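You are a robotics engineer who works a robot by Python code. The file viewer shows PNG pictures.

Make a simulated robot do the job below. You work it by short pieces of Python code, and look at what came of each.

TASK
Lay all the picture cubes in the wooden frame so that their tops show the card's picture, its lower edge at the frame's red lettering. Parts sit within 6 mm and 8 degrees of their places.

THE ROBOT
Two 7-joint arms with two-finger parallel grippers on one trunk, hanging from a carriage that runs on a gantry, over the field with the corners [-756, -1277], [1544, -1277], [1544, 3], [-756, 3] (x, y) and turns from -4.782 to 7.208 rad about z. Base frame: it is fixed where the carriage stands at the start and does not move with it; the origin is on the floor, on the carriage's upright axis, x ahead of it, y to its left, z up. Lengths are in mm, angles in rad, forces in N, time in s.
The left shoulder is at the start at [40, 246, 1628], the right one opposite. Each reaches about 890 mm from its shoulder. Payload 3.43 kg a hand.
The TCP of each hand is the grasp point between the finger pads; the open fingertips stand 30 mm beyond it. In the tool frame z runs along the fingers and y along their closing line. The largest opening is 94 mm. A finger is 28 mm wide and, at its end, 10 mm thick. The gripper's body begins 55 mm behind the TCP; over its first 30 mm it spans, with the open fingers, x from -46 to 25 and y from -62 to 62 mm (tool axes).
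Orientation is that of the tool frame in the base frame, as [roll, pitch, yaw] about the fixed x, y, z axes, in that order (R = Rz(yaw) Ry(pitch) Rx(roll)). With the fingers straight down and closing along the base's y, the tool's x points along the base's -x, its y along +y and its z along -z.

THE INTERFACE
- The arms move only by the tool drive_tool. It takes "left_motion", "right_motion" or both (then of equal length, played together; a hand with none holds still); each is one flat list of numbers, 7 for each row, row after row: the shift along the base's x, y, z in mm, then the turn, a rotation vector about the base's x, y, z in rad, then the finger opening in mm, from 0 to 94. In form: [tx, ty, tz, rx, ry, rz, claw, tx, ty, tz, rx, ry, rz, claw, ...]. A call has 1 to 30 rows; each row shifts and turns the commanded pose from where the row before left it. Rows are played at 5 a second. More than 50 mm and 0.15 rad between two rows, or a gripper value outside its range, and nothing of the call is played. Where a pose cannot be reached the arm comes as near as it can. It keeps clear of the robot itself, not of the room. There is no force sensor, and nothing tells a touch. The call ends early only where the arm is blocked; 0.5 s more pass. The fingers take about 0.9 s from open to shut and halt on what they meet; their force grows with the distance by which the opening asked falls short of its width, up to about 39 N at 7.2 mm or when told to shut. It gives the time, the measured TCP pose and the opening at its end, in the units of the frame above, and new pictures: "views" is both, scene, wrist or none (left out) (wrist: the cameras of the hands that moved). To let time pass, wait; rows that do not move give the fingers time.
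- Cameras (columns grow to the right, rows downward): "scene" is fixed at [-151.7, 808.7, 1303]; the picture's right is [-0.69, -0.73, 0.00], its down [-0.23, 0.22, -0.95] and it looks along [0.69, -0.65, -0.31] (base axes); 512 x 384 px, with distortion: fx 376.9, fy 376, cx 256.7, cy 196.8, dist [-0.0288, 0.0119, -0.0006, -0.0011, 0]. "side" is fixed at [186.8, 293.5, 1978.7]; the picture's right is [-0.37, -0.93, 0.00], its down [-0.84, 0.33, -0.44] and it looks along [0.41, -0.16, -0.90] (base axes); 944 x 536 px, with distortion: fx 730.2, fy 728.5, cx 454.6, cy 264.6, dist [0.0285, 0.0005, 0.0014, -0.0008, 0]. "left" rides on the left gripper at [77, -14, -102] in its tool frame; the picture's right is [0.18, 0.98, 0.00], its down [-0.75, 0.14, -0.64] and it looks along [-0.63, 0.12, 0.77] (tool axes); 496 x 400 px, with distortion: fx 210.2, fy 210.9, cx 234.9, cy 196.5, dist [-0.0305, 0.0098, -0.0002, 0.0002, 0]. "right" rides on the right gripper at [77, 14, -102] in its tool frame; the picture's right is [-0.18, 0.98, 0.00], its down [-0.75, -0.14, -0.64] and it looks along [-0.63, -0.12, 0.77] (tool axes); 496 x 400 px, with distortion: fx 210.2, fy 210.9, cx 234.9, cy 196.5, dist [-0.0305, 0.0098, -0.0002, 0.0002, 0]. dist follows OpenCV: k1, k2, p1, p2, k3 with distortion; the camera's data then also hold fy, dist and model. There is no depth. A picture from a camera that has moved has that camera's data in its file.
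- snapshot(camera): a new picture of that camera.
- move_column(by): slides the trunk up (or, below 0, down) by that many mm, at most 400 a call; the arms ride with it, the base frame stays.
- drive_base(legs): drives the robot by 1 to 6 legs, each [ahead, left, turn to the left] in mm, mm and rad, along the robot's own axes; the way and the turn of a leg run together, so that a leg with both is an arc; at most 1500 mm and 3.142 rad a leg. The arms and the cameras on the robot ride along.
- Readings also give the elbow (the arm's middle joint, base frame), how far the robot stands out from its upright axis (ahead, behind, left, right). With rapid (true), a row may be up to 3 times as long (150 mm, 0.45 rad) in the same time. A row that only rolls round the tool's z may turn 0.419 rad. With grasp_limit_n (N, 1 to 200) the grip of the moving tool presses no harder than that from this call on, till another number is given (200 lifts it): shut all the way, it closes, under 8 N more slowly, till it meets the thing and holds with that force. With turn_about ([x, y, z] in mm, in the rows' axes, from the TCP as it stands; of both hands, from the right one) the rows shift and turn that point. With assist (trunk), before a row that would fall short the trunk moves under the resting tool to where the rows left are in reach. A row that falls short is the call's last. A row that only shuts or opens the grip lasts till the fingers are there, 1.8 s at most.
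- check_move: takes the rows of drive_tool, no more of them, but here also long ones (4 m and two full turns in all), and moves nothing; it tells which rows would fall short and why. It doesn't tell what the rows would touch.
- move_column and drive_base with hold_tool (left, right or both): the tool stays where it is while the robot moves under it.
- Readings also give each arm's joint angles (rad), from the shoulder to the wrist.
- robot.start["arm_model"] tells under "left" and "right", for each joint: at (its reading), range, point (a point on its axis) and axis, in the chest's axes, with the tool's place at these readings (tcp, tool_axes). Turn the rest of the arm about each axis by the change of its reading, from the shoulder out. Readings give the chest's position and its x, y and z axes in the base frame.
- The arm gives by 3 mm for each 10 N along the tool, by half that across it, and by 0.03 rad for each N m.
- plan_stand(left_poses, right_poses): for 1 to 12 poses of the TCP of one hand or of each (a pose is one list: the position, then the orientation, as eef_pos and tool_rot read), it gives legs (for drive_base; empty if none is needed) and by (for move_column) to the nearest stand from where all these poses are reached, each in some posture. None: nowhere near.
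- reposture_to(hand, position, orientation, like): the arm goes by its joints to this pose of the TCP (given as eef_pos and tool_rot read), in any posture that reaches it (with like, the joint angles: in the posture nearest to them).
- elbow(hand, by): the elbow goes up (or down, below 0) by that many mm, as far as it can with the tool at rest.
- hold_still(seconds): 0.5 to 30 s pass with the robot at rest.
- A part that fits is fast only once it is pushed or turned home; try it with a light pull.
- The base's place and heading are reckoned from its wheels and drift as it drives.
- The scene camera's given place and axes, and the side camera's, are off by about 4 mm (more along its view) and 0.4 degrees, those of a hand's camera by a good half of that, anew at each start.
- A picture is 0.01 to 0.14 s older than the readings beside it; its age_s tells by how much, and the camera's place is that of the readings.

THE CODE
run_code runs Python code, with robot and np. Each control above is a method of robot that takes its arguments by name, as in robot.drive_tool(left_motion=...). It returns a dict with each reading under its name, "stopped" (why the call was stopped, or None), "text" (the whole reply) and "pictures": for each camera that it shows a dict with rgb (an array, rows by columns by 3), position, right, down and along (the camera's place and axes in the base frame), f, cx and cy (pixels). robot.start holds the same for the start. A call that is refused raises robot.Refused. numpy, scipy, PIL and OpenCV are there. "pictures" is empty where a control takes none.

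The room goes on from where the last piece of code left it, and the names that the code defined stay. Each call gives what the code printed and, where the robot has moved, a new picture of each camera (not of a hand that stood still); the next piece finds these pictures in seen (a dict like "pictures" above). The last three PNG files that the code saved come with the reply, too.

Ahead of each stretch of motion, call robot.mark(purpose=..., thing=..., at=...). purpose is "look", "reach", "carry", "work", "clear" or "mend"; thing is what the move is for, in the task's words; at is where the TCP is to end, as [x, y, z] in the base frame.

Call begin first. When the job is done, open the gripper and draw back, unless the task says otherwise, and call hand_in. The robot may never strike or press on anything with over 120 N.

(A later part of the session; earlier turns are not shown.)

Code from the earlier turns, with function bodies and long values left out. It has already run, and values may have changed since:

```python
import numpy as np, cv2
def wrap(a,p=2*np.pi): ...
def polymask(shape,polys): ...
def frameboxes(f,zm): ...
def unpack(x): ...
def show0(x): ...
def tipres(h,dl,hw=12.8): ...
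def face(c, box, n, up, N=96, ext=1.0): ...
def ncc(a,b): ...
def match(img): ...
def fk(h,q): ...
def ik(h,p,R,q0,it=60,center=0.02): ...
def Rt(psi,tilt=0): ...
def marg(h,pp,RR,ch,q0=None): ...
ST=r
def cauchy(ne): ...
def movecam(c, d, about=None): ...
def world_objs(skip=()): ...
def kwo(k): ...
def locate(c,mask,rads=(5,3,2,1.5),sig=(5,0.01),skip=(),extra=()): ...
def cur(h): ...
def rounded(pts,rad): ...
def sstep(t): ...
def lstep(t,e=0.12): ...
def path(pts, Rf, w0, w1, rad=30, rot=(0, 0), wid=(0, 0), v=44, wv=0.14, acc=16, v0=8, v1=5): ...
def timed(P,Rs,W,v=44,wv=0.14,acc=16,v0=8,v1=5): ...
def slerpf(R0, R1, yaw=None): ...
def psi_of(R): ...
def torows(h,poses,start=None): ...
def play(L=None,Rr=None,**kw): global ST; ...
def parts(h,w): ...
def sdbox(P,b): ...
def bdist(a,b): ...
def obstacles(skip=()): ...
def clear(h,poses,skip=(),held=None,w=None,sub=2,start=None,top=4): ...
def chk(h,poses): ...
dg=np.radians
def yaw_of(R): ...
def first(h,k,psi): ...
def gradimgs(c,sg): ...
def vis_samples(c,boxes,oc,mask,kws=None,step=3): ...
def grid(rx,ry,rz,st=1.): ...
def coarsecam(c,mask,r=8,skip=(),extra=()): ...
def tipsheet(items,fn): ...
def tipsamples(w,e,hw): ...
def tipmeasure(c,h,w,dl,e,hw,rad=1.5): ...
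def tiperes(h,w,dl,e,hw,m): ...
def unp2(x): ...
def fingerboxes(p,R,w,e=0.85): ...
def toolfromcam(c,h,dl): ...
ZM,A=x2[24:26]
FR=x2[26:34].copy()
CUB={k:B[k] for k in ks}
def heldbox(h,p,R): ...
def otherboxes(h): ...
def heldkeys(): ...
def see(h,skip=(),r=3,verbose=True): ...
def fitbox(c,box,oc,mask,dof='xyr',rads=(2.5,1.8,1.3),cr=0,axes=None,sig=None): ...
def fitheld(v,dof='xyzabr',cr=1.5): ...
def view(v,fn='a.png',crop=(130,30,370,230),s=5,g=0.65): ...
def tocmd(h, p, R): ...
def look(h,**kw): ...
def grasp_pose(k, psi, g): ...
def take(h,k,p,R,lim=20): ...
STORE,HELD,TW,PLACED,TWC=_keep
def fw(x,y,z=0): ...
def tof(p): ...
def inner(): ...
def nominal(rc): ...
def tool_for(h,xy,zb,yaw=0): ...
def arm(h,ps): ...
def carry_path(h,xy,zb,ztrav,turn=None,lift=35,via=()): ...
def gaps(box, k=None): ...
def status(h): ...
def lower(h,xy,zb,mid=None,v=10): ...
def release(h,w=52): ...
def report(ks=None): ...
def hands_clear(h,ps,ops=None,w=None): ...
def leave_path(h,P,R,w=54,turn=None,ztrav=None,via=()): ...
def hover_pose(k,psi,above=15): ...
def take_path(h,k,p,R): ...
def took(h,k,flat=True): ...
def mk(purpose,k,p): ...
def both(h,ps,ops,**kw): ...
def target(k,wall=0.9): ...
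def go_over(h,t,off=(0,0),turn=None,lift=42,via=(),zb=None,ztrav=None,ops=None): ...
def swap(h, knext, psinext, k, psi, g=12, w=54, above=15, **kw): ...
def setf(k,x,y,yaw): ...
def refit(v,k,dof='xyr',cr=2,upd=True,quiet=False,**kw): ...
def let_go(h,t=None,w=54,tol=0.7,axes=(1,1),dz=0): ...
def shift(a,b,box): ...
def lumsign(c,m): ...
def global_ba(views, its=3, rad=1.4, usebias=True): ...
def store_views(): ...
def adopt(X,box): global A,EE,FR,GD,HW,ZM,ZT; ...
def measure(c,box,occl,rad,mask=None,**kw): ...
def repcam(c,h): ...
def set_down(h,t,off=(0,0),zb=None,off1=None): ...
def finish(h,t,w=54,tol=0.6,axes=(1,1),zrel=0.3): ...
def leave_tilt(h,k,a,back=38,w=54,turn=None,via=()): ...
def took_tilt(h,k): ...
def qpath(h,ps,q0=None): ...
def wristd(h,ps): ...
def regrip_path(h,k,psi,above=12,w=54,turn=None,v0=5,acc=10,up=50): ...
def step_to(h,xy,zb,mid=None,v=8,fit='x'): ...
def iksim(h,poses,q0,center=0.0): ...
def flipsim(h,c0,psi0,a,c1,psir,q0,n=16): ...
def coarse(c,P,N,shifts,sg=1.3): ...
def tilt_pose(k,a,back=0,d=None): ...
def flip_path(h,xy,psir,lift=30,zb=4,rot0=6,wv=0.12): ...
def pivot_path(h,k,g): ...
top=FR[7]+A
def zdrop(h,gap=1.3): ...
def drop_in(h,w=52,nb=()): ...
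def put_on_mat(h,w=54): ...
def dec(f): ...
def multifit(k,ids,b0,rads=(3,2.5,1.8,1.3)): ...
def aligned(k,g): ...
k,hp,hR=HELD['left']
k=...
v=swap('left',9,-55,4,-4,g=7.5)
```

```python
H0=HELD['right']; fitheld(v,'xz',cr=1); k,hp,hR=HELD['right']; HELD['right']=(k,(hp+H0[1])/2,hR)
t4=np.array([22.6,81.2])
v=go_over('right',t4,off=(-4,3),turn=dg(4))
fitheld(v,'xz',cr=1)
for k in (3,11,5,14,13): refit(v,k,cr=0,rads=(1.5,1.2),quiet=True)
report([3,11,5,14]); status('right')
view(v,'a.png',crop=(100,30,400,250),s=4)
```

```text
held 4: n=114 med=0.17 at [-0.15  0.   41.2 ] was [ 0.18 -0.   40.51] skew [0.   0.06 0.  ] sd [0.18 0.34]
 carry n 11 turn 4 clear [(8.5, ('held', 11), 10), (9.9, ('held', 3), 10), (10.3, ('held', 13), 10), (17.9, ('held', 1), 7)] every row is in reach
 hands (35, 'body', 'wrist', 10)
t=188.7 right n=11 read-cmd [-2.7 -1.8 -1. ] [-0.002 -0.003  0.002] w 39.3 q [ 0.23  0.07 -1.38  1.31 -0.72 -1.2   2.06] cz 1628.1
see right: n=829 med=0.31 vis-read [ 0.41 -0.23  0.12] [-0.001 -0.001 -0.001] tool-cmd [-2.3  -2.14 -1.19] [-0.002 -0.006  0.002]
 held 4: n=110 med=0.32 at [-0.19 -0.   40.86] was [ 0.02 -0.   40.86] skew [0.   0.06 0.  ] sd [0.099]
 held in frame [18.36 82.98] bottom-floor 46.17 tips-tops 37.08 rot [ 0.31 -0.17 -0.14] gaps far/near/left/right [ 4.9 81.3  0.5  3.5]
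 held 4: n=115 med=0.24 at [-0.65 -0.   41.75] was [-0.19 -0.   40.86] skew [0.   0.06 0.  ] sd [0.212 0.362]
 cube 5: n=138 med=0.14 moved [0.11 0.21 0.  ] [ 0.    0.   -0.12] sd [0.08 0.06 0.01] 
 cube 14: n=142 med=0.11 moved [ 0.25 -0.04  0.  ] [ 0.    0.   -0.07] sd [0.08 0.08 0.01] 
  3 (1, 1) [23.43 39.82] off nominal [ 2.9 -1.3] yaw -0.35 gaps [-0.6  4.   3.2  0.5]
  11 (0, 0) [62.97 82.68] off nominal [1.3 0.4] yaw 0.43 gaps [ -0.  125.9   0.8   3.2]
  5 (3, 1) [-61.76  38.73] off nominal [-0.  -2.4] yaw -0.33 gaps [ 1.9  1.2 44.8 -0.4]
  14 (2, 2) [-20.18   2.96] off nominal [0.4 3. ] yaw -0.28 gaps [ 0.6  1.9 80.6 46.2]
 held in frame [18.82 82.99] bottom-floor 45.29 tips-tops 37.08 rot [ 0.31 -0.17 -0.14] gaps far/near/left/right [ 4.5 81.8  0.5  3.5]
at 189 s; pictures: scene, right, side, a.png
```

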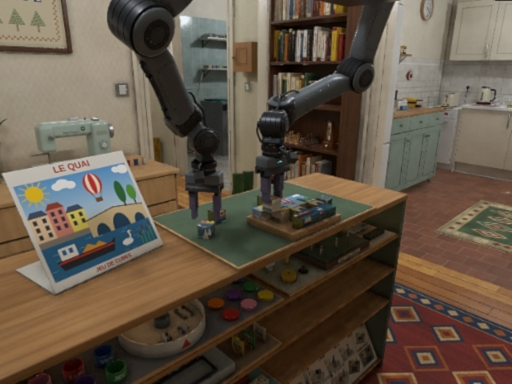

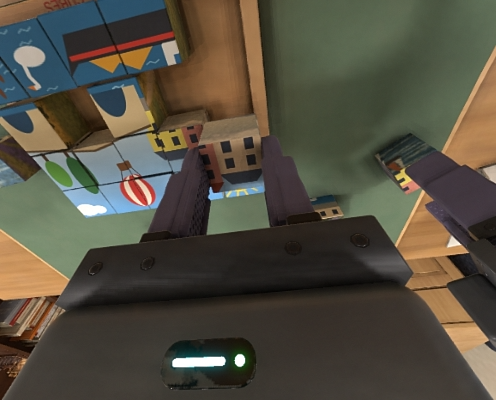

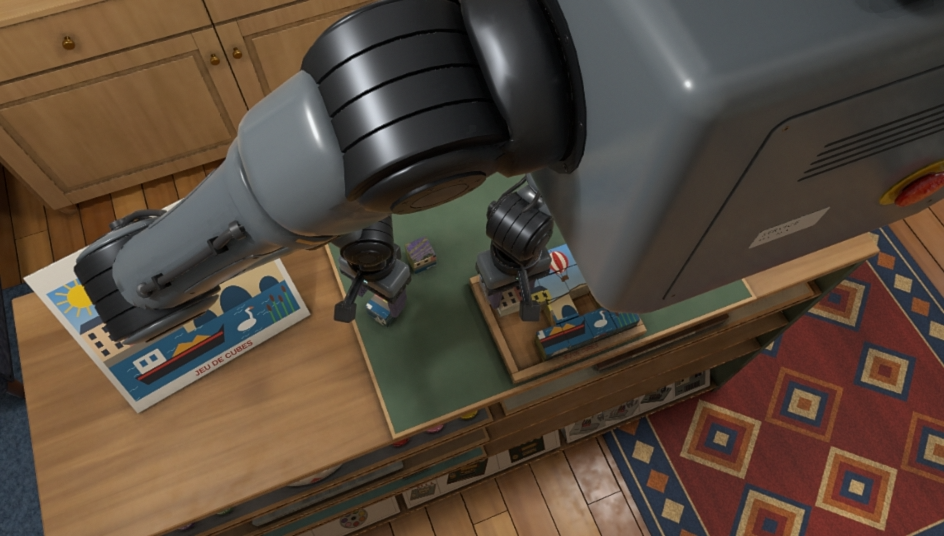

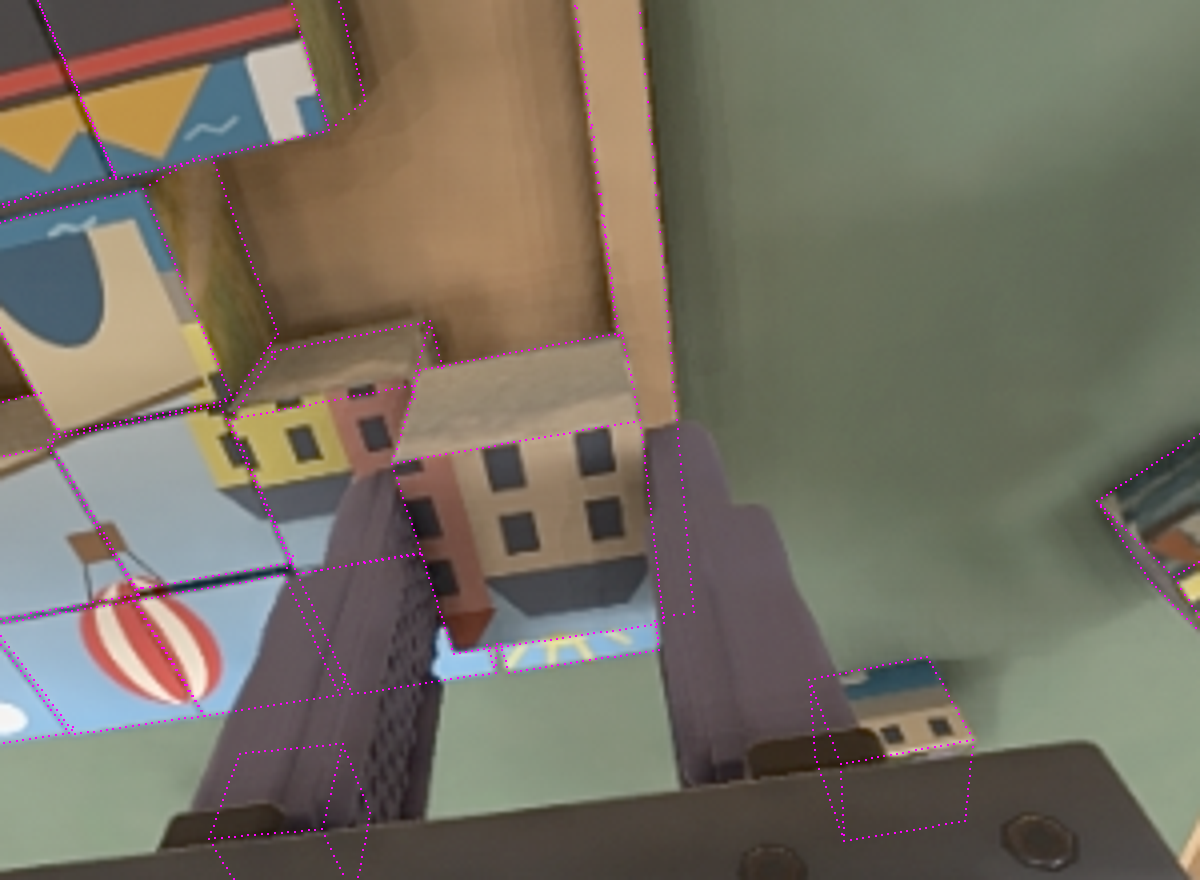

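```python
k,hp,hR=HELD['right']; HELD['right']=(k,np.array([-0.35,0,41.2]),hR)
setf(3,22,39.8,0); refit(v,3,cr=1,rads=(1.8,1.3)); report([3])
t4=np.array([22.2,81.3]); z=zdrop('right',1.8); print(z-FR[7])
v=step_to('right',t4,z,mid=[(t4+(-3.5,1.7),top-2),(t4+(-0.5,0),z+6)],v=11)
view(v,'a.png',crop=(100,30,400,250),s=4)
```

```text
cube 3: n=86 med=0.21 moved [-0.19 -0.16  0.  ] [0.   0.   0.58] sd [0.13 0.23 0.01] 
  3 (1, 1) [21.81 39.64] off nominal [ 1.2 -1.5] yaw 0.58 gaps [ 1.   2.3 43.8  0.2]
10.318041524428622
t=190.2 right n=6 read-cmd [-1.7 -3.  -2.7] [-0.     0.001 -0.001] w 39.3 q [ 0.26  0.03 -1.45  1.16 -0.62 -1.09  2.  ] cz 1628.1
see right: n=795 med=0.34 vis-read [-0.8  -0.95 -0.41] [-0.001 -0.002 -0.002] tool-cmd [-2.   -2.11 -1.15] [-0.002 -0.003 -0.002]
 held 4: n=111 med=0.30 at [-0.5 -0.  41.2] was [-0.35  0.   41.2 ] skew [0.   0.06 0.  ] sd [0.113]
 held in frame [22.51 81.32] bottom-floor 10.36 tips-tops 1.81 rot [-0.01  0.18 -0.23] gaps far/near/left/right [ 0.7 85.4  2.3  2. ]
at 190 s; pictures: scene, right, side, a.png
```

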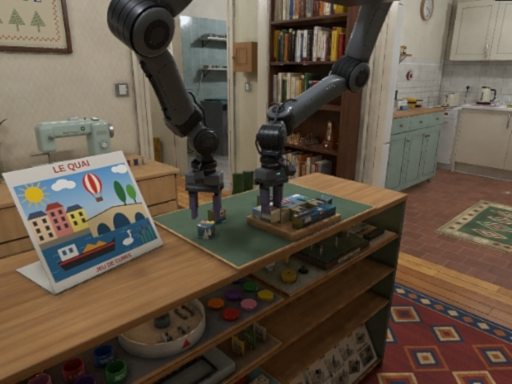

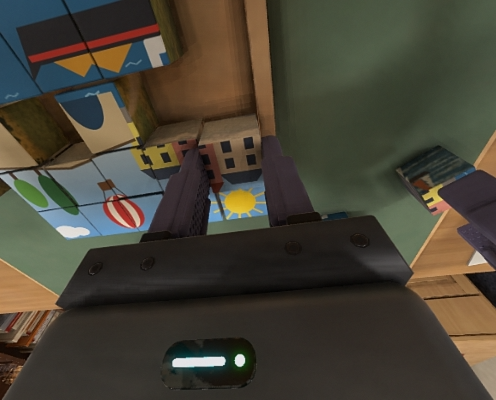

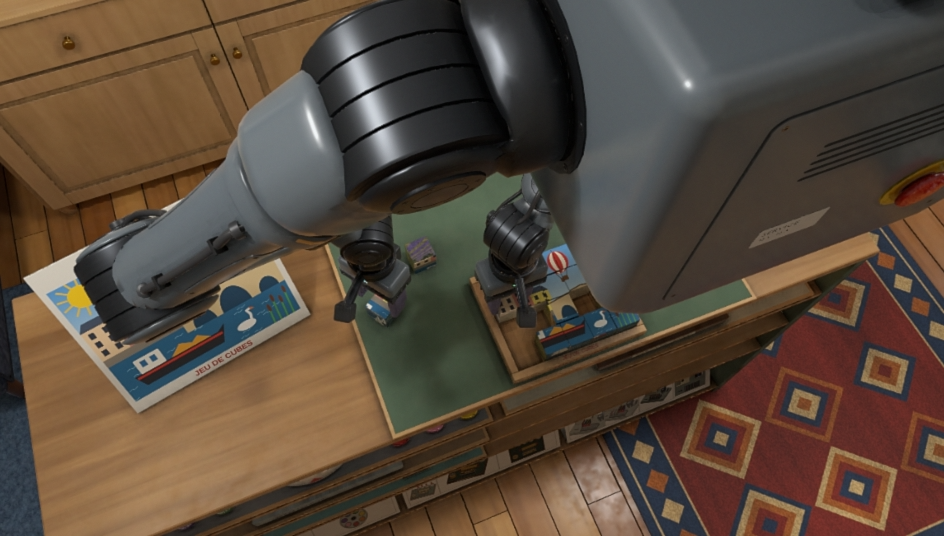

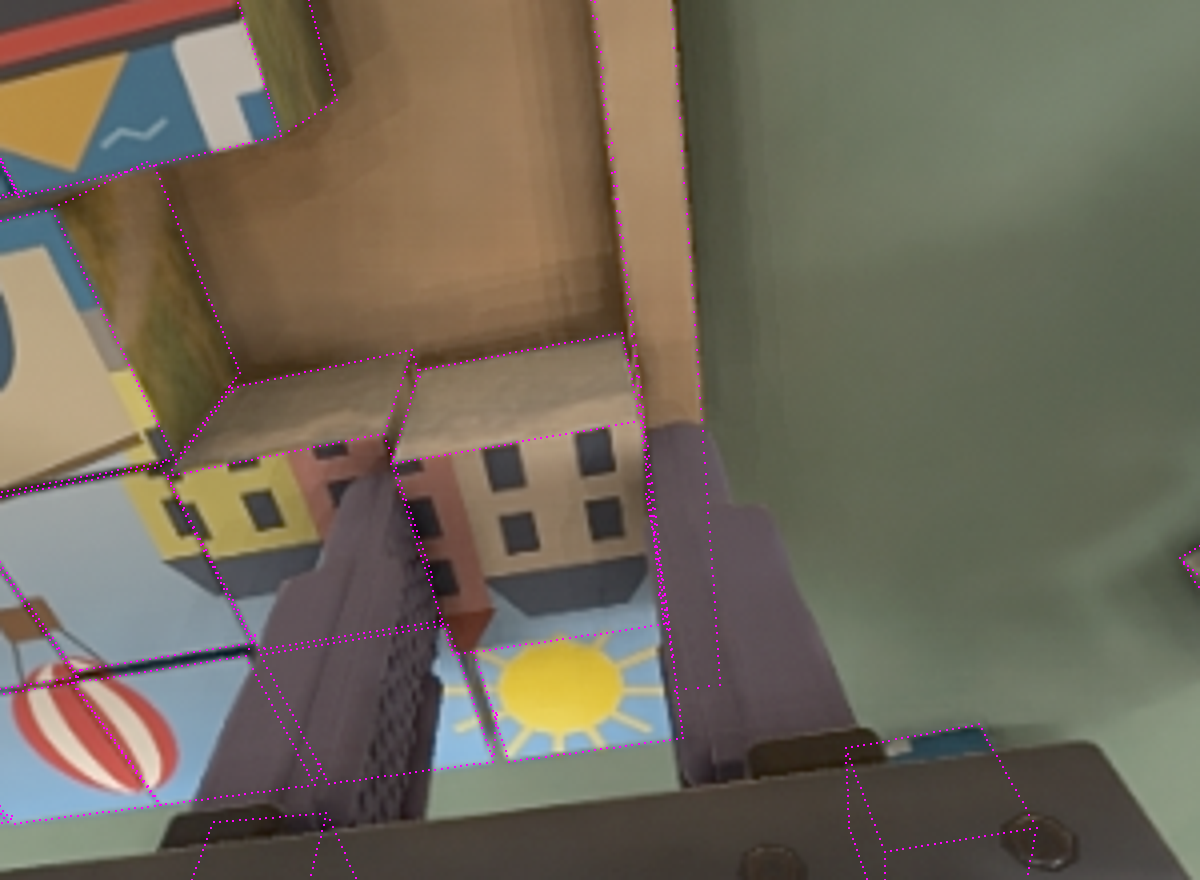

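```python
v=drop_in('right',w=52,nb=(3,11))
view(v,'a.png',crop=(100,30,400,250),s=4)
for k in (6,16,8): print(k,CUB[k][0].round(1),'n',CUB[k][1][:,2].round(3),'up',CUB[k][1][:,0].round(3))
for a in (25,30,35,40,45):
    for back in (0,38):
        P,R=tilt_pose(6,a,back); print(a,back,P.round(),clear('right',[(P,R,54)],start=(P,R,54),skip=[6],top=3))
```

```text
t=191.2 right n=1 read-cmd [-1.9 -2.9 -2.8] [-0.003  0.001  0.002] w 52.2 q [ 0.26  0.03 -1.45  1.16 -0.62 -1.09  2.  ] cz 1628.1
see right: n=939 med=0.36 vis-read [-0.23 -1.66 -0.07] [-0.001 -0.002 -0.001] tool-cmd [-2.21 -1.93 -1.35] [-0.002 -0.002  0.005]
 cube 4: n=145 med=0.22 moved [0.74 0.27 0.  ] [0.   0.   0.93] sd [0.12 0.13 0.01] 
 cube 3: n=116 med=0.23 moved [ 0.09 -0.41  0.  ] [ 0.    0.   -0.79] sd [0.1  0.14 0.01] 
 cube 11: n=97 med=0.22 moved [-0.21 -0.1   0.  ] [ 0.    0.   -0.23] sd [0.15 0.12 0.01] 
  4 (1, 0) [23.25 81.6 ] off nominal [ 2.7 -0.7] yaw 0.70 gaps [-0.2 86.1  1.8  2. ]
  3 (1, 1) [21.9  39.23] off nominal [ 1.3 -1.9] yaw -0.21 gaps [ 1.   2.5  2.6 -0. ]
  11 (0, 0) [62.76 82.59] off nominal [1.  0.3] yaw 0.20 gaps [ 0.2 -0.2  1.   3.2]
6 [723.4 -63.7 877.9] n [-0.998  0.061  0.   ] up [ 0. -0.  1.]
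16 [ 568.2 -193.1  877.9] n [-0.998 -0.067  0.   ] up [-0.067  0.998  0.   ]
8 [724.1 146.3 877.9] n [-0.997 -0.072  0.   ] up [0. 0. 1.]
25 0 [712. -63. 903.] [(12.0, ('tip', 'mat'), 0), (21.1, ('fing', 'mat'), 0), (27.7, ('cam', 12), 0)]
25 38 [696. -62. 938.] []
30 0 [709. -63. 902.] [(11.0, ('tip', 'mat'), 0), (14.8, ('cam', 12), 0), (14.8, ('cam', 18), 0)]
30 38 [690. -62. 935.] []
35 0 [707. -63. 901.] [(1.5, ('cam', 12), 0), (1.5, ('cam', 18), 0), (5.9, ('cam', 3), 0)]
35 38 [686. -61. 932.] [(32.6, ('cam', 14), 0), (33.7, ('cam', 18), 0), (34.4, ('cam', 3), 0)]
40 0 [705. -63. 899.] [(-10.9, ('cam', 18), 0), (-7.9, ('cam', 12), 0), (0.2, ('cam', 14), 0)]
40 38 [681. -61. 928.] [(17.1, ('cam', 14), 0), (21.5, ('cam', 18), 0), (23.0, ('cam', 3), 0)]
45 0 [704. -63. 898.] [(-17.2, ('cam', 18), 0), (-16.8, ('cam', 12), 0), (-11.5, ('cam', 14), 0)]
45 38 [677. -61. 925.] [(1.2, ('cam', 14), 0), (12.5, ('cam', 18), 0), (14.5, ('cam', 3), 0)]
at 191 s; pictures: scene, right, side, a.png
```

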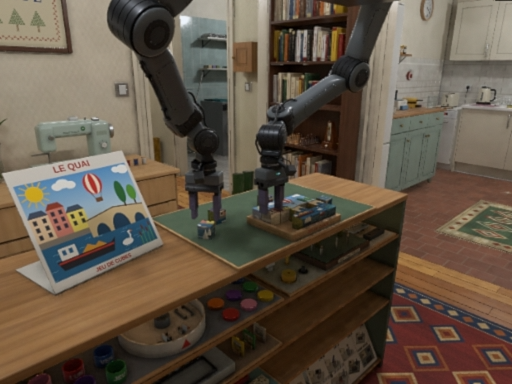

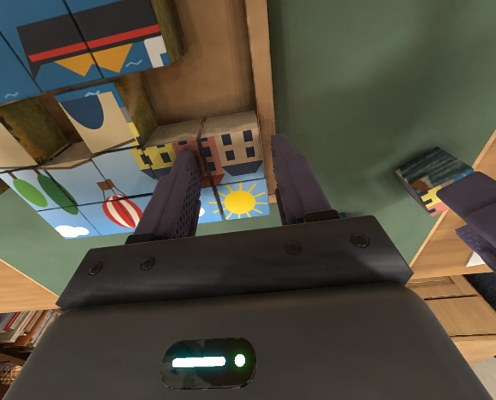

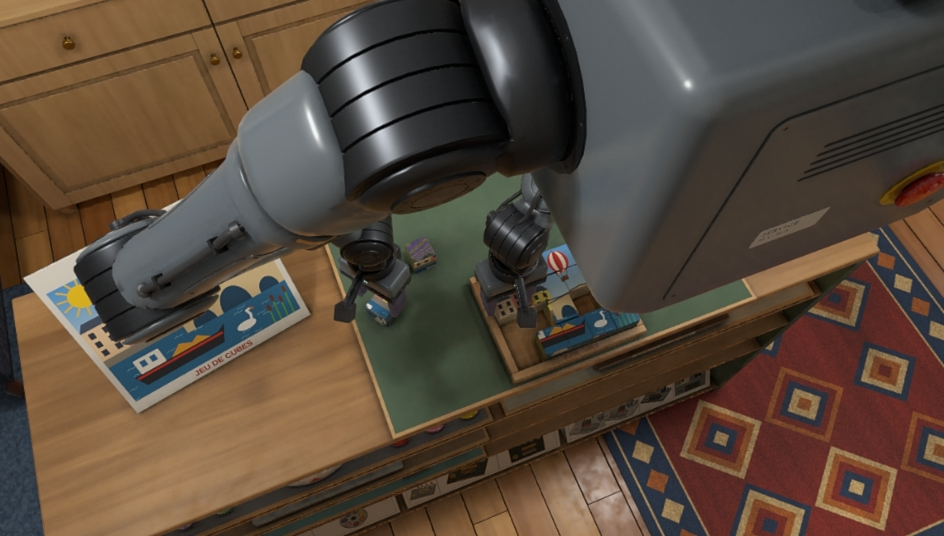

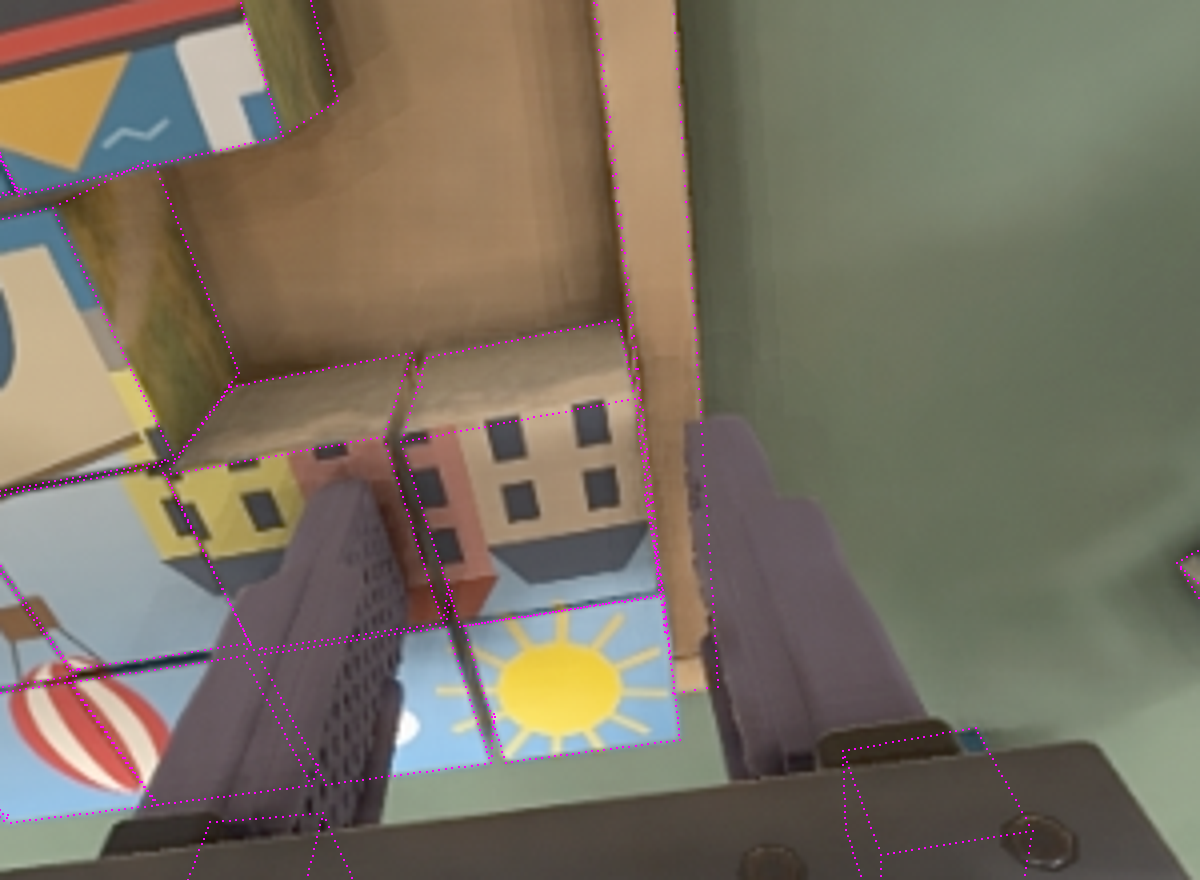

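```python
print(np.round(robot.start['arm_model']['right']['range'],2).tolist()); print(np.round(robot.start['arm_model']['left']['range'],2).tolist())
def interp(a,b,turn=None,n=10):
    f=slerpf(a[1],b[1],turn); return [(a[0]+(b[0]-a[0])*t+[0,0,25*np.sin(np.pi*t)],f(t),54) for t in np.linspace(0,1,n+1)[1:]]
def virt(h,k,a,d,xy,psir,q0=None,start=None,psi2=None,t=None):
    P,R=tilt_pose(k,a,0,d); st=start or cur(h)
    ps=interp(st,(P,R),wrap(psi_of(R)-psi_of(st[1])))
    R1=Rt(dg(psir),dg(a-90)); P1=np.r_[xy,ZM+A/2]-d*R1[:,2]
    p2=interp((P,R),(P1,R1),dg(psir)-psi_of(R),n=14)
    R2=Rt(dg(psir)); P2=np.r_[xy,ZM+A+22]; p3=interp((P1,R1),(P2,R2),0,n=6)
    p4=[]
    if t is not None: p4=interp((P2,R2),(fw(t[0],t[1],top+32),Rt(dg(psi2))),dg(psi2-psir),n=12)
    Q=iksim(h,ps+p2+p3+p4,q0 or ST[h+'_joint angles'])
    cl=clear(h,[(P1,R1,54)],start=(P1,R1,54),skip=[k],top=8,sub=1); cl=[c for c in cl if c[1][0] not in('tip','fing') or c[1][1]!='mat'][:2]
    return Q,cl
for xy in [(720,-230),(680,-260),(640,-280),(560,-290),(760,-180),(720,-120)]:
    for psir in (70,90,110,130,150,180):
        Q,cl=virt('right',6,32,33,xy,psir,psi2=0,t=(-62,81))
        print(xy,psir,'pick',Q[9,:7].round(1),'set',Q[23,:7].round(2),'err %.1f'%Q[:,7].max(),'minq4 %.2f'%Q[:,3].min(),cl)
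```

```text
[[-1.15, 2.97], [-0.4, 2.57], [-2.57, 2.57], [0.03, 2.51], [-1.47, 1.47], [-2.01, 2.01], [-3.0, 3.0]]
[[-1.15, 2.97], [-0.4, 2.57], [-2.57, 2.57], [0.03, 2.51], [-1.47, 1.47], [-2.01, 2.01], [-3.0, 3.0]]
(720, -230) 70 pick [ 0.6  0.2 -2.1  1.2  0.1 -1.   2.1] set [ 1.11 -0.4  -2.57  0.53 -0.38  1.43  2.22] err 387.0 minq4 0.30 [(27.3, ('body', 'mat'), 0)]
(720, -230) 90 pick [ 0.6  0.2 -2.1  1.2  0.1 -1.   2.1] set [ 1.13 -0.4  -2.57  0.65 -0.76  1.06  1.81] err 345.5 minq4 0.03 [(8.3, ('body', 'rim1'), 0), (8.3, ('body', 'rim2'), 0)]
(720, -230) 110 pick [ 0.6  0.2 -2.1  1.2  0.1 -1.   2.1] set [ 0.36 -0.23 -1.74  0.18 -0.27 -1.33 -0.16] err 0.0 minq4 0.07 [(-6.7, ('body', 10), 0), (8.1, ('body', 'rim1'), 0)]
(720, -230) 130 pick [ 0.6  0.2 -2.1  1.2  0.1 -1.   2.1] set [ 0.31 -0.34 -2.5   0.06 -0.88 -0.94  0.52] err 8.9 minq4 0.06 [(-6.2, ('body', 10), 0), (3.8, ('body', 16), 0)]
(720, -230) 150 pick [ 0.6  0.2 -2.1  1.2  0.1 -1.   2.1] set [ 0.52 -0.12 -2.57  0.7  -0.87 -1.24  0.58] err 5.7 minq4 0.70 [(-5.9, ('body', 10), 0), (0.4, ('body', 16), 0)]
(720, -230) 180 pick [ 0.6  0.2 -2.1  1.2  0.1 -1.   2.1] set [ 0.79 -0.06 -2.57  1.17 -0.27 -1.39  0.2 ] err 212.0 minq4 1.08 [(2.6, ('body', 16), 0), (18.5, ('wrist', 16), 0)]
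(680, -260) 70 pick [ 0.6  0.2 -2.1  1.2  0.1 -1.   2.1] set [ 1.12 -0.4  -2.57  0.7  -0.6   1.29  2.09] err 375.5 minq4 0.31 [(7.3, ('body', 'rim1'), 0), (7.3, ('body', 'rim2'), 0)]
(680, -260) 90 pick [ 0.6  0.2 -2.1  1.2  0.1 -1.   2.1] set [ 0.35 -0.2  -1.4   0.18 -0.11 -1.42 -0.24] err 0.6 minq4 0.04 [(-7.1, ('body', 10), 0), (8.2, ('wrist', 20), 0)]
(680, -260) 110 pick [ 0.6  0.2 -2.1  1.2  0.1 -1.   2.1] set [ 0.35 -0.28 -1.99  0.08 -0.8  -1.15  0.42] err 0.9 minq4 0.07 [(-3.9, ('body', 10), 0), (-3.3, ('body', 16), 0)]
(680, -260) 130 pick [ 0.6  0.2 -2.1  1.2  0.1 -1.   2.1] set [ 0.38 -0.24 -2.57  0.36 -1.12 -0.98  0.87] err 2.3 minq4 0.36 [(-8.5, ('body', 16), 0), (-6.7, ('body', 10), 0)]
(680, -260) 150 pick [ 0.6  0.2 -2.1  1.2  0.1 -1.   2.1] set [ 0.49 -0.07 -2.57  0.78 -0.94 -1.32  0.71] err 17.0 minq4 0.78 [(-8.2, ('body', 16), 0), (3.7, ('body', 2), 0)]
(680, -260) 180 pick [ 0.6  0.2 -2.1  1.2  0.1 -1.   2.1] set [ 0.74 -0.05 -2.57  1.21 -0.43 -1.47  0.39] err 313.0 minq4 1.15 [(-10.1, ('body', 16), 0), (14.4, ('fing', 16), 0)]
(640, -280) 70 pick [ 0.6  0.2 -2.1  1.2  0.1 -1.   2.1] set [ 0.99 -0.4  -2.57  0.65 -0.77  1.25  2.05] err 1048.8 minq4 0.03 [(-2.2, ('body', 10), 0), (8.9, ('wrist', 10), 0)]
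(640, -280) 90 pick [ 0.6  0.2 -2.1  1.2  0.1 -1.   2.1] set [ 0.37 -0.22 -1.57  0.09 -0.72 -1.29  0.38] err 0.0 minq4 0.04 [(-8.3, ('body', 16), 0), (2.6, ('fing', 16), 0)]
(640, -280) 110 pick [ 0.6  0.2 -2.1  1.2  0.1 -1.   2.1] set [ 0.29 -0.31 -2.25  0.04 -1.03 -0.97  0.74] err 2.6 minq4 0.04 [(-11.2, ('body', 16), 0), (-1.2, ('body', 10), 0)]
(640, -280) 130 pick [ 0.6  0.2 -2.1  1.2  0.1 -1.   2.1] set [ 0.37 -0.19 -2.57  0.48 -1.2  -1.05  1.03] err 5.1 minq4 0.48 [(-8.3, ('body', 16), 0), (0.4, ('body', 2), 0)]
(640, -280) 150 pick [ 0.6  0.2 -2.1  1.2  0.1 -1.   2.1] set [ 0.44 -0.04 -2.57  0.8  -1.01 -1.38  0.82] err 39.8 minq4 0.80 [(-10.2, ('body', 16), 0), (7.8, ('fing', 16), 0)]
(640, -280) 180 pick [ 0.6  0.2 -2.1  1.2  0.1 -1.   2.1] set [ 0.66 -0.04 -2.57  1.18 -0.58 -1.53  0.55] err 504.6 minq4 1.15 [(4.1, ('body', 16), 0), (14.6, ('fing', 16), 0)]
(560, -290) 70 pick [ 0.6  0.2 -2.1  1.2  0.1 -1.   2.1] set [ 0.35 -0.2  -1.33  0.05 -0.89 -1.27  0.66] err 0.0 minq4 0.04 [(-12.1, ('body', 16), 0), (2.3, ('fing', 16), 0)]
(560, -290) 90 pick [ 0.6  0.2 -2.1  1.2  0.1 -1.   2.1] set [ 0.28 -0.28 -1.87  0.03 -1.06 -1.07  0.85] err 2.5 minq4 0.03 [(-12.1, ('body', 16), 0), (7.9, ('fing', 16), 0)]
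(560, -290) 110 pick [ 0.6  0.2 -2.1  1.2  0.1 -1.   2.1] set [ 0.17 -0.32 -2.56  0.09 -1.24 -0.78  1.12] err 5.6 minq4 0.09 [(-8.0, ('body', 16), 0), (1.9, ('fing', 16), 0)]
(560, -290) 130 pick [ 0.6  0.2 -2.1  1.2  0.1 -1.   2.1] set [ 0.24 -0.18 -2.57  0.47 -1.29 -1.13  1.19] err 20.0 minq4 0.47 [(-0.6, ('body', 16), 0), (1.1, ('fing', 16), 0)]
(560, -290) 150 pick [ 0.6  0.2 -2.1  1.2  0.1 -1.   2.1] set [ 0.28 -0.04 -2.57  0.72 -1.13 -1.47  0.98] err 79.1 minq4 0.72 [(12.7, ('fing', 16), 0), (27.3, ('body', 'mat'), 0)]
(560, -290) 180 pick [ 0.6  0.2 -2.1  1.2  0.1 -1.   2.1] set [ 0.42 -0.02 -2.57  1.01 -0.81 -1.61  0.74] err 585.3 minq4 1.01 [(27.3, ('body', 'mat'), 0), (28.6, ('fing', 16), 0)]
(760, -180) 70 pick [ 0.6  0.2 -2.1  1.2  0.1 -1.   2.1] set [ 0.4  -0.18 -1.05  0.42 -0.   -1.71 -0.32] err 77.9 minq4 0.06 [(27.3, ('body', 'mat'), 0)]
(760, -180) 90 pick [ 0.6  0.2 -2.1  1.2  0.1 -1.   2.1] set [ 1.15 -0.4  -2.57  0.46 -0.43  1.29  2.01] err 358.4 minq4 0.03 [(27.3, ('body', 'mat'), 0)]
(760, -180) 110 pick [ 0.6  0.2 -2.1  1.2  0.1 -1.   2.1] set [ 1.01 -0.4  -2.57  0.37 -0.52  1.15  1.92] err 295.0 minq4 0.16 [(8.9, ('wrist', 1), 0), (11.0, ('body', 20), 0)]
(760, -180) 130 pick [ 0.6  0.2 -2.1  1.2  0.1 -1.   2.1] set [ 0.36 -0.28 -2.04  0.18 -0.23 -1.23 -0.26] err 0.1 minq4 0.10 [(-8.2, ('body', 10), 0), (1.8, ('body', 20), 0)]
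(760, -180) 150 pick [ 0.6  0.2 -2.1  1.2  0.1 -1.   2.1] set [ 0.49 -0.23 -2.57  0.49 -0.76 -1.13  0.39] err 2.8 minq4 0.44 [(-6.9, ('body', 10), 0), (3.3, ('body', 20), 0)]
(760, -180) 180 pick [ 0.6  0.2 -2.1  1.2  0.1 -1.   2.1] set [ 0.76 -0.08 -2.57  1.05 -0.14 -1.3  -0.03] err 119.0 minq4 0.93 [(-6.5, ('body', 10), 0), (8.2, ('wrist', 2), 0)]
(720, -120) 70 pick [ 0.6  0.2 -2.1  1.2  0.1 -1.   2.1] set [ 0.37 -0.27 -1.07  0.33 -0.   -1.71 -0.24] err 83.9 minq4 0.05 [(27.3, ('body', 'mat'), 0), (31.5, ('fing', 'rim1'), 0)]
(720, -120) 90 pick [ 0.6  0.2 -2.1  1.2  0.1 -1.   2.1] set [ 0.36 -0.26 -1.35  0.33 -0.   -1.64 -0.35] err 74.0 minq4 0.12 [(8.1, ('body', 'rim1'), 0), (17.1, ('body', 13), 0)]
(720, -120) 110 pick [ 0.6  0.2 -2.1  1.2  0.1 -1.   2.1] set [ 0.34 -0.26 -1.65  0.33 -0.   -1.55 -0.43] err 53.1 minq4 0.09 [(-14.4, ('body', 1), 0), (-6.5, ('body', 20), 0)]
(720, -120) 130 pick [ 0.6  0.2 -2.1  1.2  0.1 -1.   2.1] set [ 0.31 -0.27 -1.99  0.33 -0.   -1.41 -0.46] err 15.1 minq4 0.12 [(-16.1, ('body', 20), 0), (-14.1, ('body', 1), 0)]
(720, -120) 150 pick [ 0.6  0.2 -2.1  1.2  0.1 -1.   2.1] set [ 0.31 -0.37 -2.57  0.24 -0.68 -1.13  0.24] err 51.3 minq4 0.16 [(-14.6, ('body', 1), 0), (-14.5, ('body', 20), 0)]
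(720, -120) 180 pick [ 0.6  0.2 -2.1  1.2  0.1 -1.   2.1] set [ 0.64 -0.18 -2.57  0.95 -0.31 -1.34  0.02] err 78.8 minq4 0.82 [(-16.6, ('body', 20), 0), (-13.2, ('body', 10), 0)]
at 191 s; pictures: none, as the robot has not moved
```

```python
def virt(h,k,a,d,xy,psir,b,q0=None,start=None,psi2=None,t=None):
    P,R=tilt_pose(k,a,0,d); st=start or cur(h)
    ps=interp(st,(P,R),wrap(psi_of(R)-psi_of(st[1])))
    R1=Rt(dg(psir),dg(-b)); r=dg(90-a-b); P1=np.r_[xy,ZM+A/2*(np.cos(r)+np.sin(r))]-d*R1[:,2]
    p2=interp((P,R),(P1,R1),dg(psir)-psi_of(R),n=24)
    R2=Rt(dg(psir)); P2=np.r_[xy,ZM+A+22]; p3=[(p-[0,0,25*np.sin(np.pi*(i+1)/8)],R,w) for i,(p,R,w) in enumerate(interp((P1,R1),(P2,R2),0,n=8))]
    p4=[]
    if t is not None: p4=interp((P2,R2),(fw(t[0],t[1],top+32),Rt(dg(psi2))),dg(psi2-psir),n=24)
    Q=iksim(h,ps+p2+p3+p4,q0 or ST[h+'_joint angles'])
    cl=clear(h,[(P1,R1,54)],start=(P1,R1,54),skip=[k],top=8,sub=1); cl=[c for c in cl if c[1][0] not in('tip','fing') or c[1][1]!='mat'][:1]
    return Q,cl
for b in (45,50):
  for xy in [(720,-200),(680,-260),(600,-290),(520,-280)]:
    for psir in (110,130,150,170):
        Q,cl=virt('right',6,32,33,xy,psir,b,psi2=0,t=(-62,81))
        print(b,xy,psir,'set',Q[33,:7].round(2),'err %.1f %.1f %.1f'%(Q[:34,7].max(),Q[34:42,7].max(),Q[42:,7].max()),'minq4 %.2f'%Q[:,3].min(),'end',Q[-1,:7].round(1),cl)
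```

```text
45 (720, -200) 110 set [ 0.45 -0.39 -2.39  0.07 -1.07 -0.62  0.72] err 0.1 0.0 0.0 minq4 0.07 end [ 0.3 -0.  -1.8  1.2 -0.7 -1.   2.4] [(3.8, ('body', 10), 0)]
45 (720, -200) 130 set [ 0.64 -0.23 -2.57  0.7  -1.11 -0.79  0.91] err 0.4 0.3 0.0 minq4 0.70 end [ 0.3  0.  -1.8  1.2 -0.7 -1.1  2.4] [(9.4, ('body', 10), 0)]
45 (720, -200) 150 set [ 0.71 -0.09 -2.57  1.   -0.89 -1.09  0.6 ] err 4.6 2.6 0.0 minq4 0.99 end [ 0.3  0.  -1.7  1.2 -0.6 -1.1  2.2] [(9.1, ('body', 10), 0)]
45 (720, -200) 170 set [ 0.81  0.04 -2.57  1.24 -0.25 -1.23 -0.03] err 69.1 44.2 0.0 minq4 1.15 end [ 0.1  0.1 -1.5  1.3 -0.3 -1.2  1.8] [(3.7, ('body', 10), 0)]
45 (680, -260) 110 set [ 0.65 -0.19 -2.57  0.7  -1.22 -0.58  1.21] err 0.2 0.5 0.0 minq4 0.70 end [ 0.3  0.  -1.8  1.2 -0.7 -1.1  2.4] [(14.0, ('body', 16), 0)]
45 (680, -260) 130 set [ 0.67 -0.09 -2.57  0.93 -1.14 -0.91  1.04] err 0.7 1.2 0.0 minq4 0.93 end [ 0.3  0.  -1.7  1.2 -0.6 -1.1  2.2] [(13.9, ('body', 16), 0)]
45 (680, -260) 150 set [ 0.71  0.05 -2.57  1.15 -0.82 -1.21  0.61] err 13.4 14.7 0.0 minq4 1.15 end [ 0.2  0.1 -1.6  1.3 -0.5 -1.1  2.1] [(16.2, ('body', 16), 0)]
45 (680, -260) 170 set [ 0.85  0.1  -2.57  1.38 -0.12 -1.31  0.  ] err 137.9 122.5 0.0 minq4 1.15 end [ 0.1  0.1 -1.5  1.3 -0.2 -1.2  1.7] [(14.3, ('body', 16), 0)]
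45 (600, -290) 110 set [ 0.6  -0.1  -2.57  0.91 -1.28 -0.72  1.42] err 0.3 1.8 0.0 minq4 0.91 end [ 0.2  0.  -1.7  1.2 -0.6 -1.1  2.2] [(13.9, ('body', 16), 0)]
45 (600, -290) 130 set [ 0.57 -0.03 -2.57  1.03 -1.23 -1.05  1.22] err 0.8 6.4 0.0 minq4 1.03 end [ 0.2  0.1 -1.6  1.3 -0.5 -1.2  2. ] [(13.9, ('body', 16), 0)]
45 (600, -290) 150 set [ 0.59  0.09 -2.57  1.2  -0.9  -1.35  0.77] err 20.2 49.0 0.0 minq4 1.15 end [ 0.1  0.1 -1.5  1.3 -0.3 -1.2  1.8] [(13.9, ('body', 16), 0)]
45 (600, -290) 170 set [ 0.76  0.06 -2.57  1.43 -0.43 -1.44  0.4 ] err 160.8 250.9 0.0 minq4 1.15 end [ 0.   0.1 -1.5  1.3 -0.1 -1.2  1.5] [(23.4, ('fing', 16), 0)]
45 (520, -280) 110 set [ 0.47 -0.13 -2.57  0.91 -1.37 -0.8   1.57] err 0.2 5.7 0.0 minq4 0.91 end [ 0.1  0.1 -1.6  1.3 -0.4 -1.2  1.9] [(11.7, ('fing', 16), 0)]
45 (520, -280) 130 set [ 0.4  -0.07 -2.57  0.96 -1.36 -1.13  1.39] err 0.6 17.9 0.0 minq4 0.96 end [ 0.1  0.1 -1.5  1.3 -0.3 -1.2  1.7] [(17.2, ('fing', 16), 0)]
45 (520, -280) 150 set [ 0.4   0.04 -2.57  1.09 -1.14 -1.44  1.02] err 9.6 77.5 0.0 minq4 1.09 end [ 0.   0.1 -1.5  1.3 -0.1 -1.2  1.6] [(25.6, ('fing', 16), 0)]
45 (520, -280) 170 set [ 0.52  0.03 -2.57  1.27 -0.78 -1.53  0.68] err 102.0 287.2 0.0 minq4 1.15 end [-0.   0.1 -1.4  1.3  0.1 -1.2  1.3] [(33.7, ('tip', 16), 0)]
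50 (720, -200) 110 set [ 0.43 -0.34 -1.92  0.09 -0.79 -1.07  0.32] err 0.0 0.0 0.0 minq4 0.04 end [ 0.3  0.  -1.8  1.2 -0.7 -1.1  2.4] [(-3.8, ('body', 10), 0)]
50 (720, -200) 130 set [ 0.52 -0.29 -2.57  0.46 -1.1  -0.83  0.82] err 0.3 0.3 0.0 minq4 0.46 end [ 0.3  0.  -1.8  1.2 -0.7 -1.1  2.4] [(0.1, ('body', 10), 0)]
50 (720, -200) 150 set [ 0.63 -0.12 -2.57  0.87 -0.92 -1.14  0.61] err 4.0 2.4 0.0 minq4 0.86 end [ 0.3  0.  -1.7  1.2 -0.6 -1.1  2.2] [(-0.2, ('body', 10), 0)]
50 (720, -200) 170 set [ 0.76 -0.   -2.57  1.16 -0.32 -1.29  0.07] err 71.1 60.6 0.0 minq4 1.08 end [ 0.1  0.1 -1.5  1.3 -0.3 -1.2  1.8] [(-4.5, ('body', 10), 0)]
50 (680, -260) 110 set [ 0.51 -0.27 -2.57  0.4  -1.23 -0.6   1.09] err 0.2 0.6 0.0 minq4 0.40 end [ 0.3  0.  -1.8  1.2 -0.7 -1.1  2.4] [(4.2, ('body', 16), 0)]
50 (680, -260) 130 set [ 0.57 -0.14 -2.57  0.76 -1.18 -0.94  1.03] err 0.5 1.4 0.0 minq4 0.76 end [ 0.3  0.  -1.7  1.2 -0.6 -1.1  2.2] [(4.4, ('body', 16), 0)]
50 (680, -260) 150 set [ 0.63  0.01 -2.57  1.03 -0.9  -1.26  0.68] err 10.1 15.0 0.0 minq4 1.03 end [ 0.2  0.1 -1.6  1.3 -0.5 -1.1  2.1] [(7.0, ('body', 16), 0)]
50 (680, -260) 170 set [ 0.78  0.05 -2.57  1.28 -0.31 -1.37  0.19] err 123.5 141.6 0.0 minq4 1.15 end [ 0.1  0.1 -1.5  1.3 -0.2 -1.2  1.7] [(4.3, ('body', 16), 0)]
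50 (600, -290) 110 set [ 0.5  -0.16 -2.57  0.7  -1.33 -0.72  1.37] err 0.3 1.9 0.0 minq4 0.70 end [ 0.2  0.  -1.7  1.2 -0.6 -1.1  2.2] [(4.2, ('body', 16), 0)]
50 (600, -290) 130 set [ 0.48 -0.08 -2.57  0.86 -1.29 -1.07  1.23] err 0.5 6.8 0.0 minq4 0.86 end [ 0.2  0.1 -1.6  1.3 -0.5 -1.2  2. ] [(4.2, ('body', 16), 0)]
50 (600, -290) 150 set [ 0.51  0.05 -2.57  1.05 -1.02 -1.39  0.87] err 11.9 52.0 0.0 minq4 1.05 end [ 0.1  0.1 -1.5  1.3 -0.3 -1.2  1.8] [(4.3, ('body', 16), 0)]
50 (600, -290) 170 set [ 0.65  0.04 -2.57  1.27 -0.61 -1.49  0.53] err 121.8 261.8 0.0 minq4 1.15 end [ 0.   0.1 -1.5  1.3 -0.1 -1.2  1.5] [(18.8, ('fing', 16), 0)]
50 (520, -280) 110 set [ 0.37 -0.19 -2.57  0.7  -1.4  -0.79  1.52] err 0.2 6.4 0.0 minq4 0.70 end [ 0.1  0.1 -1.6  1.3 -0.4 -1.2  1.9] [(6.7, ('fing', 16), 0)]
50 (520, -280) 130 set [ 0.31 -0.12 -2.57  0.77 -1.39 -1.14  1.37] err 0.5 19.8 0.0 minq4 0.77 end [ 0.1  0.1 -1.5  1.3 -0.3 -1.2  1.7] [(17.2, ('fing', 16), 0)]
50 (520, -280) 150 set [ 0.31 -0.01 -2.57  0.92 -1.21 -1.46  1.07] err 4.8 80.6 0.0 minq4 0.92 end [ 0.   0.1 -1.5  1.3 -0.1 -1.2  1.6] [(25.5, ('fing', 16), 0)]
50 (520, -280) 170 set [ 0.41  0.02 -2.57  1.11 -0.87 -1.58  0.74] err 72.7 285.9 0.0 minq4 1.11 end [-0.   0.1 -1.4  1.3  0.1 -1.2  1.3] [(34.0, ('tip', 16), 0)]
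at 191 s; pictures: none, as the robot has not moved
```

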